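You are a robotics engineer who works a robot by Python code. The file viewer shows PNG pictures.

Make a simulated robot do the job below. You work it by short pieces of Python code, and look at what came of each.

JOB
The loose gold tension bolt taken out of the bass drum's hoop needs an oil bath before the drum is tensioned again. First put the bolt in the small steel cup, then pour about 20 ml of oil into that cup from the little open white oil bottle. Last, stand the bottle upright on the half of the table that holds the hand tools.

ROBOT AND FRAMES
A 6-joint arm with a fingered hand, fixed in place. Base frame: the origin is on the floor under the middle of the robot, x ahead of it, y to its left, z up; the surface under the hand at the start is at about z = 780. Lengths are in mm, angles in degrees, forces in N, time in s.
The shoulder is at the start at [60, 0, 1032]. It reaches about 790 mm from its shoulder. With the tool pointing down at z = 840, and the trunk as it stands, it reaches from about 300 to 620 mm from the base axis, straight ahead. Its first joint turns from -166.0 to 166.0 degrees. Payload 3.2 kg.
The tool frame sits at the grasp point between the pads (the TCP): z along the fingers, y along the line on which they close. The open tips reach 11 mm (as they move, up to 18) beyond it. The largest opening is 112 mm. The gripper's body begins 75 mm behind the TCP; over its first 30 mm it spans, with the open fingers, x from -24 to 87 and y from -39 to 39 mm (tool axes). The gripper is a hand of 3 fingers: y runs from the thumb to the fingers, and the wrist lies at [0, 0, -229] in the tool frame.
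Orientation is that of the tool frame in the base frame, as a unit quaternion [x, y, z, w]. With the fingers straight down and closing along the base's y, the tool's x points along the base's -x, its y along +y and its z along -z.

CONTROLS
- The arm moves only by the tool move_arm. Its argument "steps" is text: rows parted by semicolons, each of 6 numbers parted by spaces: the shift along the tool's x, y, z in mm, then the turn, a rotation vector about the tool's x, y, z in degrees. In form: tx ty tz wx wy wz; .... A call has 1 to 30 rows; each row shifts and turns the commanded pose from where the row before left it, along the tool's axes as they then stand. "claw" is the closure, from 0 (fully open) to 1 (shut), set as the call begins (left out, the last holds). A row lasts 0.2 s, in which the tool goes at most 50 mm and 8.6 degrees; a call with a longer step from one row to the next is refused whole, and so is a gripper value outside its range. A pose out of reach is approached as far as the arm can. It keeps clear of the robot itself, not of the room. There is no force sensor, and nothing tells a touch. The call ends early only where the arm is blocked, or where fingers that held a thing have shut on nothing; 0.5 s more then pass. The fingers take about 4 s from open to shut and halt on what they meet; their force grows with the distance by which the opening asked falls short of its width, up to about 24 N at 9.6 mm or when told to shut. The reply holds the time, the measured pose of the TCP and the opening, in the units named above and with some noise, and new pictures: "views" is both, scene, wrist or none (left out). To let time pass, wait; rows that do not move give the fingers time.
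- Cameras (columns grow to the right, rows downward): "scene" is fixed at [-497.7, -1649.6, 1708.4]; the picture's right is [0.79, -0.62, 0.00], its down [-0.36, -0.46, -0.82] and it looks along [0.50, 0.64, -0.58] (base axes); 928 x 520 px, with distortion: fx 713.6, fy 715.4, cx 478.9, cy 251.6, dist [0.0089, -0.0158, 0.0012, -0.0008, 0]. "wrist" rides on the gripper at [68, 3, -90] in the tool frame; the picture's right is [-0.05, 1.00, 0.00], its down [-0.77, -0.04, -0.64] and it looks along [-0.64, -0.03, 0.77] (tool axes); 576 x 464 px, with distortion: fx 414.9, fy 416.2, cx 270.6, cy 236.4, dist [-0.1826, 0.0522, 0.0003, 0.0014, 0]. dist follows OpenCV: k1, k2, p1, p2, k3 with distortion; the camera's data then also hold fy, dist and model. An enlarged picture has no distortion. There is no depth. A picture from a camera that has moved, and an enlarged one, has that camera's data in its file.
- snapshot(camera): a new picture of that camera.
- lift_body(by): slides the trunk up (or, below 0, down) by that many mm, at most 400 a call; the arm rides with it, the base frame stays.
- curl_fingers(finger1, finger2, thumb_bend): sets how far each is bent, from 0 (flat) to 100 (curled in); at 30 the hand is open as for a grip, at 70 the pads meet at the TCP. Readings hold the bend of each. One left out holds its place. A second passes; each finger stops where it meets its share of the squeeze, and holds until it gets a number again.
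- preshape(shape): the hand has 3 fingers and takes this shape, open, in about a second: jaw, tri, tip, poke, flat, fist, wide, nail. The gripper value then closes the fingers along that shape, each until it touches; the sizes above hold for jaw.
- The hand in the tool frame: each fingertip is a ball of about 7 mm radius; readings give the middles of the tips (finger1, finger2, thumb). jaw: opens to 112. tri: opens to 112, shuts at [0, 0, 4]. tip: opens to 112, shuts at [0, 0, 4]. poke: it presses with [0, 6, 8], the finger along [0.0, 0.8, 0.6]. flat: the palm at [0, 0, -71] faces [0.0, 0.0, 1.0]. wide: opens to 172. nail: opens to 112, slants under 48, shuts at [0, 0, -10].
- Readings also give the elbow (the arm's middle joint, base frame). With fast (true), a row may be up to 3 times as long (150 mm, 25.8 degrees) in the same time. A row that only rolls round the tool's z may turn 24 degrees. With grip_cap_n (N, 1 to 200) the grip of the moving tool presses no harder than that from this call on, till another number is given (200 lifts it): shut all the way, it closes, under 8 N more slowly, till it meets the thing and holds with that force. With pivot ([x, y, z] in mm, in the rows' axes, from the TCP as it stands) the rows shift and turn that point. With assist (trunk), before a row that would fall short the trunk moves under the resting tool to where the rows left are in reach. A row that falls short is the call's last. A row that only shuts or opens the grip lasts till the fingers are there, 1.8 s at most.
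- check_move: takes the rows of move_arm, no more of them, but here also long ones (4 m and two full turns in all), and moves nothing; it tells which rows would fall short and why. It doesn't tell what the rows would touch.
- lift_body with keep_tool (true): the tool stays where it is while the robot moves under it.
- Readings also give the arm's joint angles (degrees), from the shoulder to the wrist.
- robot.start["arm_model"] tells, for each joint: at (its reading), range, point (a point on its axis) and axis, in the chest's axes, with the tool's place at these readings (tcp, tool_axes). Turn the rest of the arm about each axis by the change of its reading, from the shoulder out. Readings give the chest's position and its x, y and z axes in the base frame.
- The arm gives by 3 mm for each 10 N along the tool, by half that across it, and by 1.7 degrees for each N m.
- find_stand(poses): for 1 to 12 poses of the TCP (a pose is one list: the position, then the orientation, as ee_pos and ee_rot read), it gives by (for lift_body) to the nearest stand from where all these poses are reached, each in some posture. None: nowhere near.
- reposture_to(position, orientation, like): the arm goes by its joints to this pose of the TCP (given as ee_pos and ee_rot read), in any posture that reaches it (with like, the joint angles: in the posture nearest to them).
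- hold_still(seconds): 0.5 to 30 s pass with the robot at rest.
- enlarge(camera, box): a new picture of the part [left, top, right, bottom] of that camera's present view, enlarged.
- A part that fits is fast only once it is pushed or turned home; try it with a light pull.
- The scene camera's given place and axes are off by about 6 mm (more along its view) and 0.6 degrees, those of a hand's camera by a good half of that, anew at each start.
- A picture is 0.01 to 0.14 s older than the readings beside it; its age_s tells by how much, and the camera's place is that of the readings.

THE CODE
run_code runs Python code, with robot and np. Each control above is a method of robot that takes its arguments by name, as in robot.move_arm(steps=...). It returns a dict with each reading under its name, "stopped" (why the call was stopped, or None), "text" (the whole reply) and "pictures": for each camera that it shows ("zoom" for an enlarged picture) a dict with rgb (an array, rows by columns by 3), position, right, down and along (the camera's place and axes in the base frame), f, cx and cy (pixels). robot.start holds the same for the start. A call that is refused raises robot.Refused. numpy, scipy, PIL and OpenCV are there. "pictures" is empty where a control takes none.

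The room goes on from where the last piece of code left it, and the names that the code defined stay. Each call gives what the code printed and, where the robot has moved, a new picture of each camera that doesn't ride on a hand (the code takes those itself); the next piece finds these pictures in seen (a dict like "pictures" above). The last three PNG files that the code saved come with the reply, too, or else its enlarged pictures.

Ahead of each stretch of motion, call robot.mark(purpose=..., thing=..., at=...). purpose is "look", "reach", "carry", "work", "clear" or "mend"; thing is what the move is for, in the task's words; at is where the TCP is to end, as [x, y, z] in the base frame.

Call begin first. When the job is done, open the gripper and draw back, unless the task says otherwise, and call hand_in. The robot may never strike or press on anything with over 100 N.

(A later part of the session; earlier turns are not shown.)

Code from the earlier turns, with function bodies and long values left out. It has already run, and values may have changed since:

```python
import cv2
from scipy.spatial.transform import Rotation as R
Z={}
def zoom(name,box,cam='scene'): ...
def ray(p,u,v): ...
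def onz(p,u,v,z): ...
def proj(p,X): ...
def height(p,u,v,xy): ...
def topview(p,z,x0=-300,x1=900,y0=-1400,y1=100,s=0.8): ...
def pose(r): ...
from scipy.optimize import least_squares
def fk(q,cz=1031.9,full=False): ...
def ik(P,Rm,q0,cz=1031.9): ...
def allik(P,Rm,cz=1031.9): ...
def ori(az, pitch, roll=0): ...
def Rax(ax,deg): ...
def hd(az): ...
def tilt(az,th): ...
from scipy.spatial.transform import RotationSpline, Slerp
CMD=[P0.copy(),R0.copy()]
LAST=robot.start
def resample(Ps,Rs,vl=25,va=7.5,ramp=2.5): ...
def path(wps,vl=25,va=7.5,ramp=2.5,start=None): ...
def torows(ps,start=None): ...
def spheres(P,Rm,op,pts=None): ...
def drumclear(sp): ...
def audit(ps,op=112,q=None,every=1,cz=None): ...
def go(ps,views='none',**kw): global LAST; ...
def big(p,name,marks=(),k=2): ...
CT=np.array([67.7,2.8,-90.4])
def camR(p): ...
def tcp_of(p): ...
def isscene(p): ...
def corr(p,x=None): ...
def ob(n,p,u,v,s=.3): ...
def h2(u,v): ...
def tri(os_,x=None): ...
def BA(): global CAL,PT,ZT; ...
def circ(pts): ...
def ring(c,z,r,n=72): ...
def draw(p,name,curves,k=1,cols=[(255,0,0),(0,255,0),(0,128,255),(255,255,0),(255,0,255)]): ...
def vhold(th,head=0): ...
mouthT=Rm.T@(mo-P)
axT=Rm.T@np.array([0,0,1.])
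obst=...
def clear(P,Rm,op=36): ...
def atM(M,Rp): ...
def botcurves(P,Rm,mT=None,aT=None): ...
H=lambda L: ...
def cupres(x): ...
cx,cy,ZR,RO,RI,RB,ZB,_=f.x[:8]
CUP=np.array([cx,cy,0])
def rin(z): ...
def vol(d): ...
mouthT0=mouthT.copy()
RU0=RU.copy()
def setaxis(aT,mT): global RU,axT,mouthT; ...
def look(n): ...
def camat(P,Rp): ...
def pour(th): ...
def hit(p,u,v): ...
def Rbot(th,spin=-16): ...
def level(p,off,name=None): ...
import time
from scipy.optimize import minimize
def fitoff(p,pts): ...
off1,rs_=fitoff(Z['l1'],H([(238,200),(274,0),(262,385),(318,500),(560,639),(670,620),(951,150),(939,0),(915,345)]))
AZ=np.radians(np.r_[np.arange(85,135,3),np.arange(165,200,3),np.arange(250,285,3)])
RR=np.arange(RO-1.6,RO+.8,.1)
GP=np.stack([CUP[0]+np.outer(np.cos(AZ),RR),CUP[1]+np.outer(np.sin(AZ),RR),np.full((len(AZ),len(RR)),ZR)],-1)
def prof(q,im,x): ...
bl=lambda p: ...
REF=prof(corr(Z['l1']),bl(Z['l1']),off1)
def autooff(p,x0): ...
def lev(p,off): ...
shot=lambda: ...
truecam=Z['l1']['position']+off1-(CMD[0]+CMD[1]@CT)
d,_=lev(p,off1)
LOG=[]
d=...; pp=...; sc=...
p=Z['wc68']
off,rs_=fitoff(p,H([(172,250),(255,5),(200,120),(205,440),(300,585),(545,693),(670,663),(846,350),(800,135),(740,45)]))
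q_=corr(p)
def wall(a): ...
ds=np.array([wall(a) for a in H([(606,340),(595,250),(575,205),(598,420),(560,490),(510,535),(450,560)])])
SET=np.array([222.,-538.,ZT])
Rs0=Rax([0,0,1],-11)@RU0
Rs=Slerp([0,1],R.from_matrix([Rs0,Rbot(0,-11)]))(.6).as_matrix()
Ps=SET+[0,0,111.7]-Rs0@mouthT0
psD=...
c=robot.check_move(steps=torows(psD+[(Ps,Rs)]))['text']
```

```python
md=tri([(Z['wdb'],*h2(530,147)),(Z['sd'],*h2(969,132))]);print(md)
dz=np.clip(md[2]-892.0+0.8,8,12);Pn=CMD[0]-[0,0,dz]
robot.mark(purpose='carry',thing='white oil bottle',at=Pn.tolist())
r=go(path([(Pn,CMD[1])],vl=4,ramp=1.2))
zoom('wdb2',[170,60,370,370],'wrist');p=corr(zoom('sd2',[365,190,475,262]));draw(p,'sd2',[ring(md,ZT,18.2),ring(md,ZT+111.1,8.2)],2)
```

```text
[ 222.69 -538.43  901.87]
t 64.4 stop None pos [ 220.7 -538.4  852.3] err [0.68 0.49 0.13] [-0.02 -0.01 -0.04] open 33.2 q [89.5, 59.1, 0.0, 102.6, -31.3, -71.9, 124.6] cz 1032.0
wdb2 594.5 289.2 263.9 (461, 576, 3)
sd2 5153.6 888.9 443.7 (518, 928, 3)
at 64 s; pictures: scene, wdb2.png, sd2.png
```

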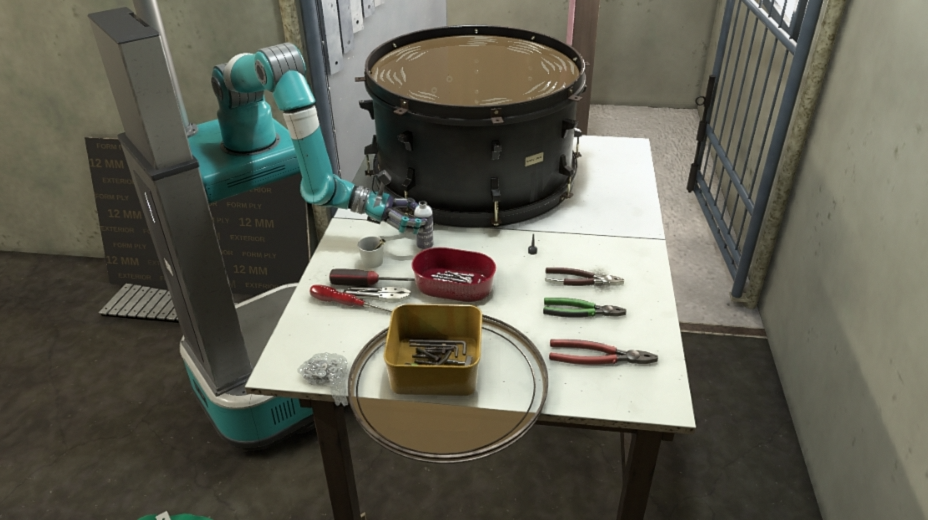

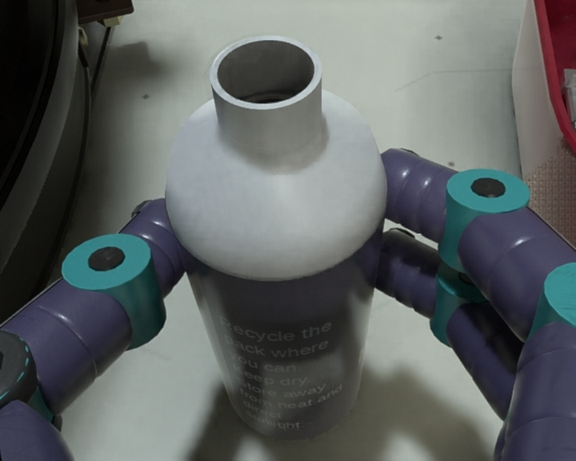

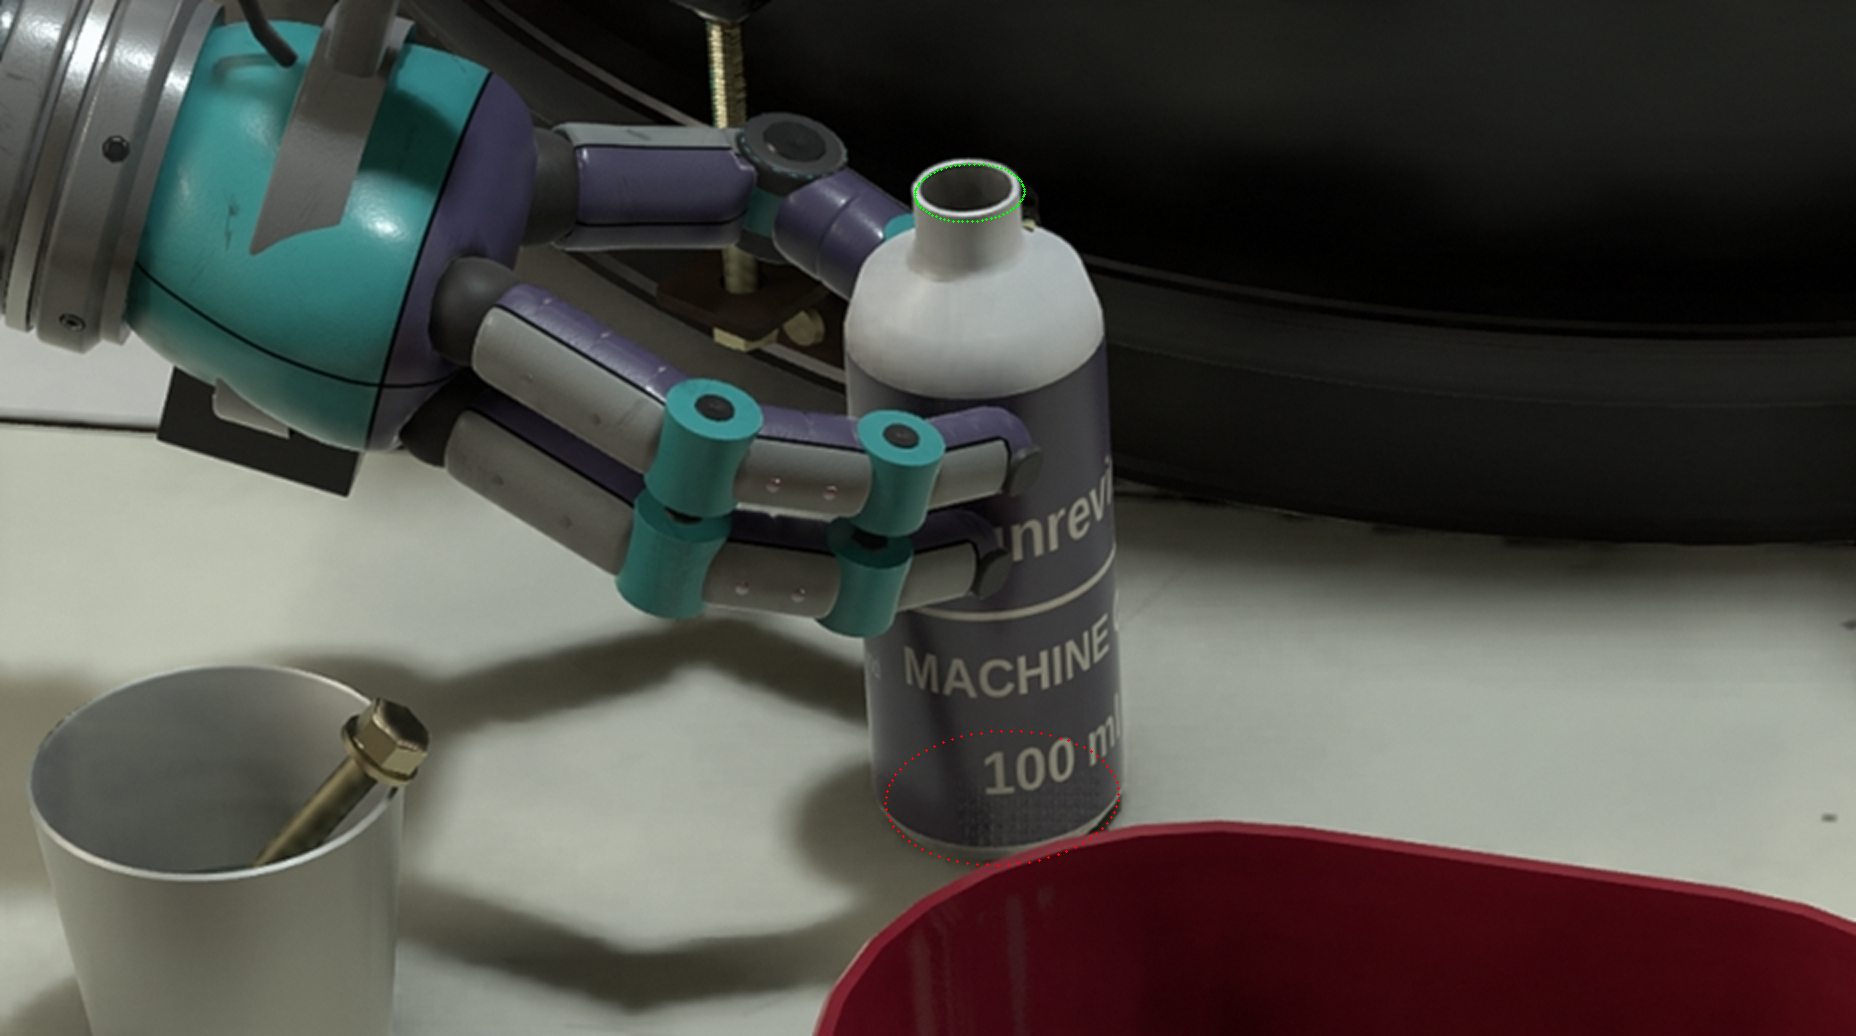

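```python
End=np.array([135,-465,955.])
robot.mark(purpose='clear',thing='white oil bottle',at=End.tolist())
Pn=CMD[0]-[0,0,0.8];Rn=CMD[1].copy()
psE=path([(Pn+[-28,26,24],Rn),(End,Rn)],vl=22,start=(Pn,Rn))
c=robot.check_move(steps=torows([(Pn,Rn)]+psE))['text'];print(c)
if c.startswith('every'):
    go([(Pn,Rn)]*4,claw=0.47)
    if LAST['opening']>50:
        r=go(psE,views='wrist',claw=0.0);big(r['pictures']['wrist'],'we')
zoom('se',[300,180,500,305]);zoom('sall',[220,130,720,470])
```

```text
every row is in reach
fingertips at the last pose, as now bent (base frame): [[125.0, -484.0, 963.0], [121.0, -480.0, 944.0], [155.0, -448.0, 954.0]]
t 66.2 stop None pos [ 220.6 -537.4  851.1] err [ 0.58  1.49 -0.27] [-0.02 -0.01 -0.04] open 59.0 q [89.5, 59.1, 0.0, 102.6, -31.3, -71.8, 124.5] cz 1031.9
t 68.5 stop None pos [ 133.9 -462.7  953.5] err [-1.1  2.3 -1.5] [-0.12 -0.12  0.02] open 111.8 q [105.1, 35.6, 0.0, 124.2, -46.7, -76.0, 130.7] cz 1031.9
se 2966.1 791.5 296.9 (518, 928, 3)
sall 1091.8 477.1 185.7 (518, 928, 3)
at 69 s; pictures: scene, we.png, se.png, sall.png
```

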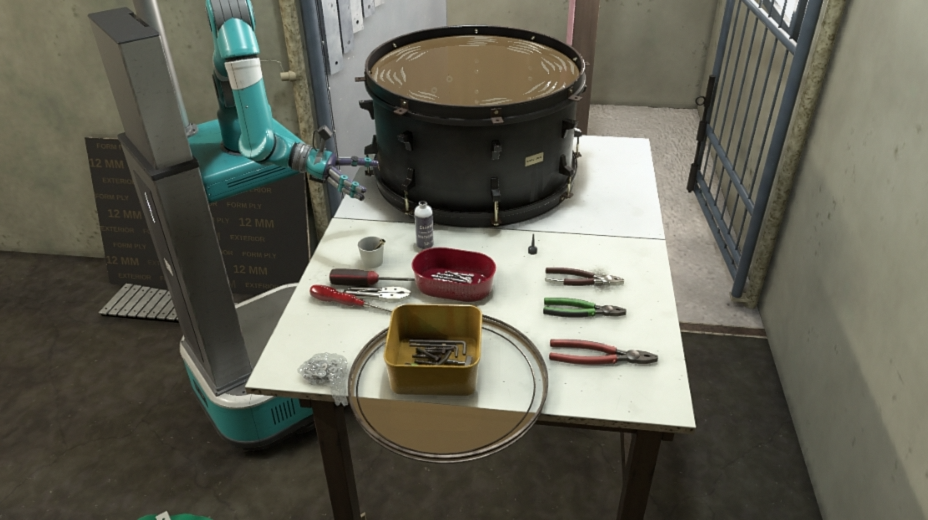

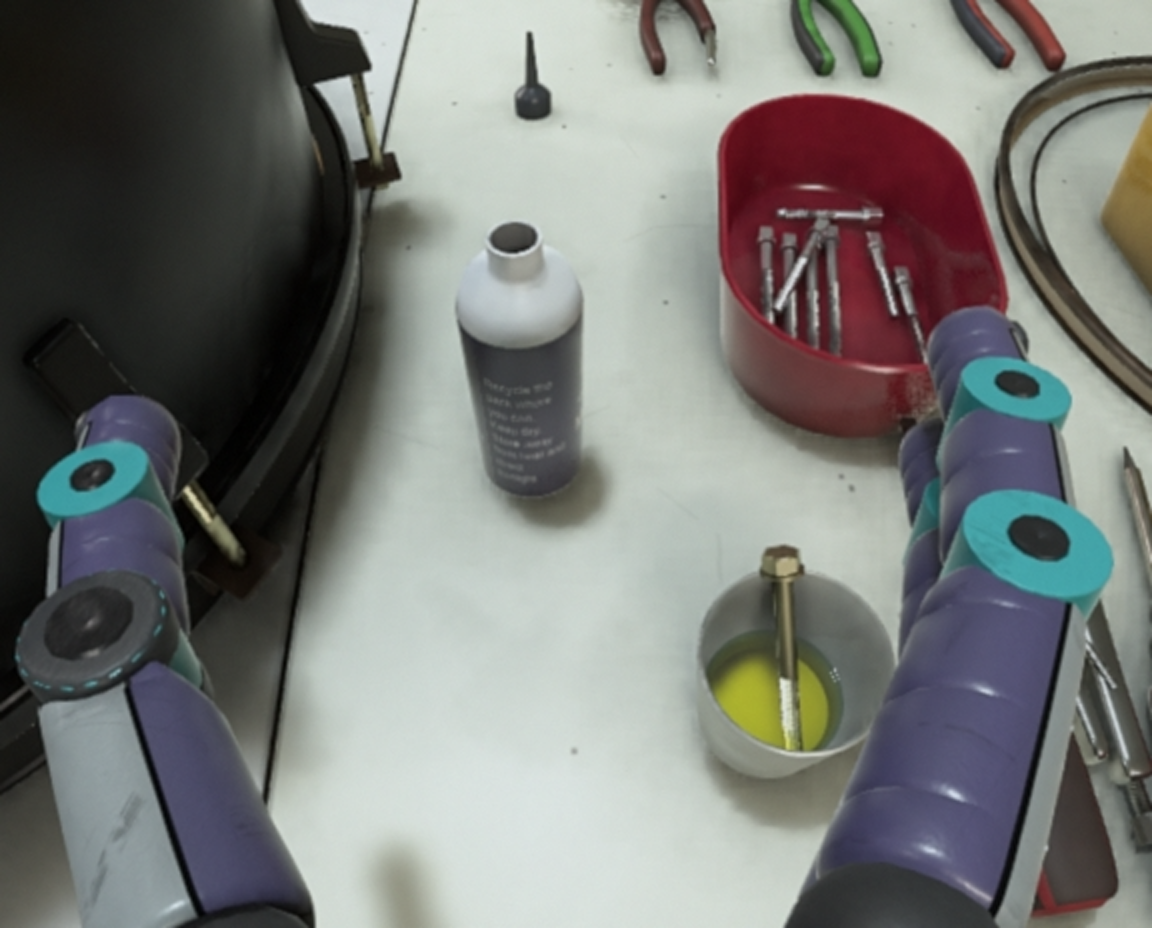

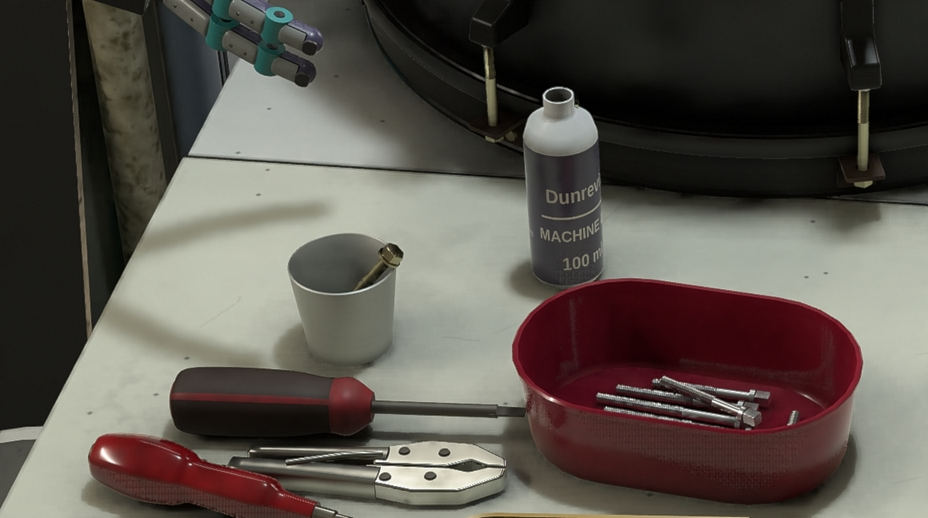

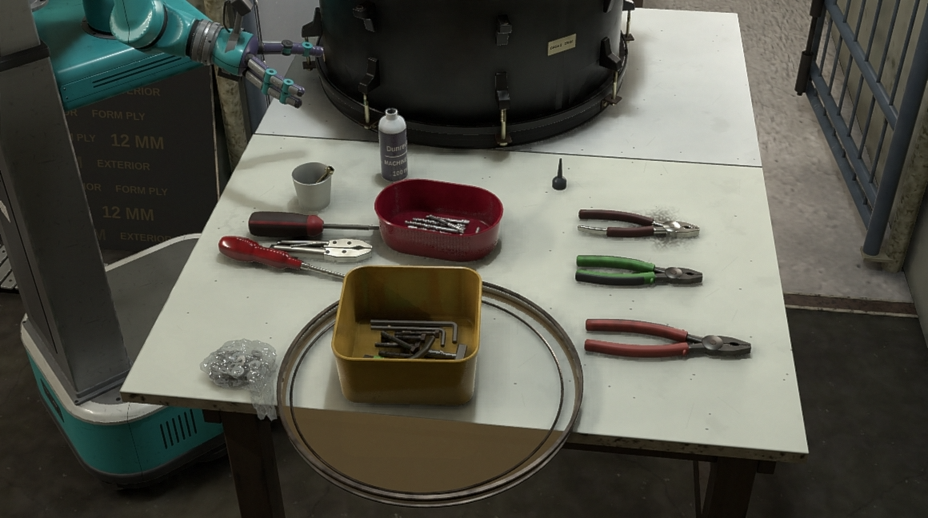

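Request:
hand_in()

```text
Handed in.
```

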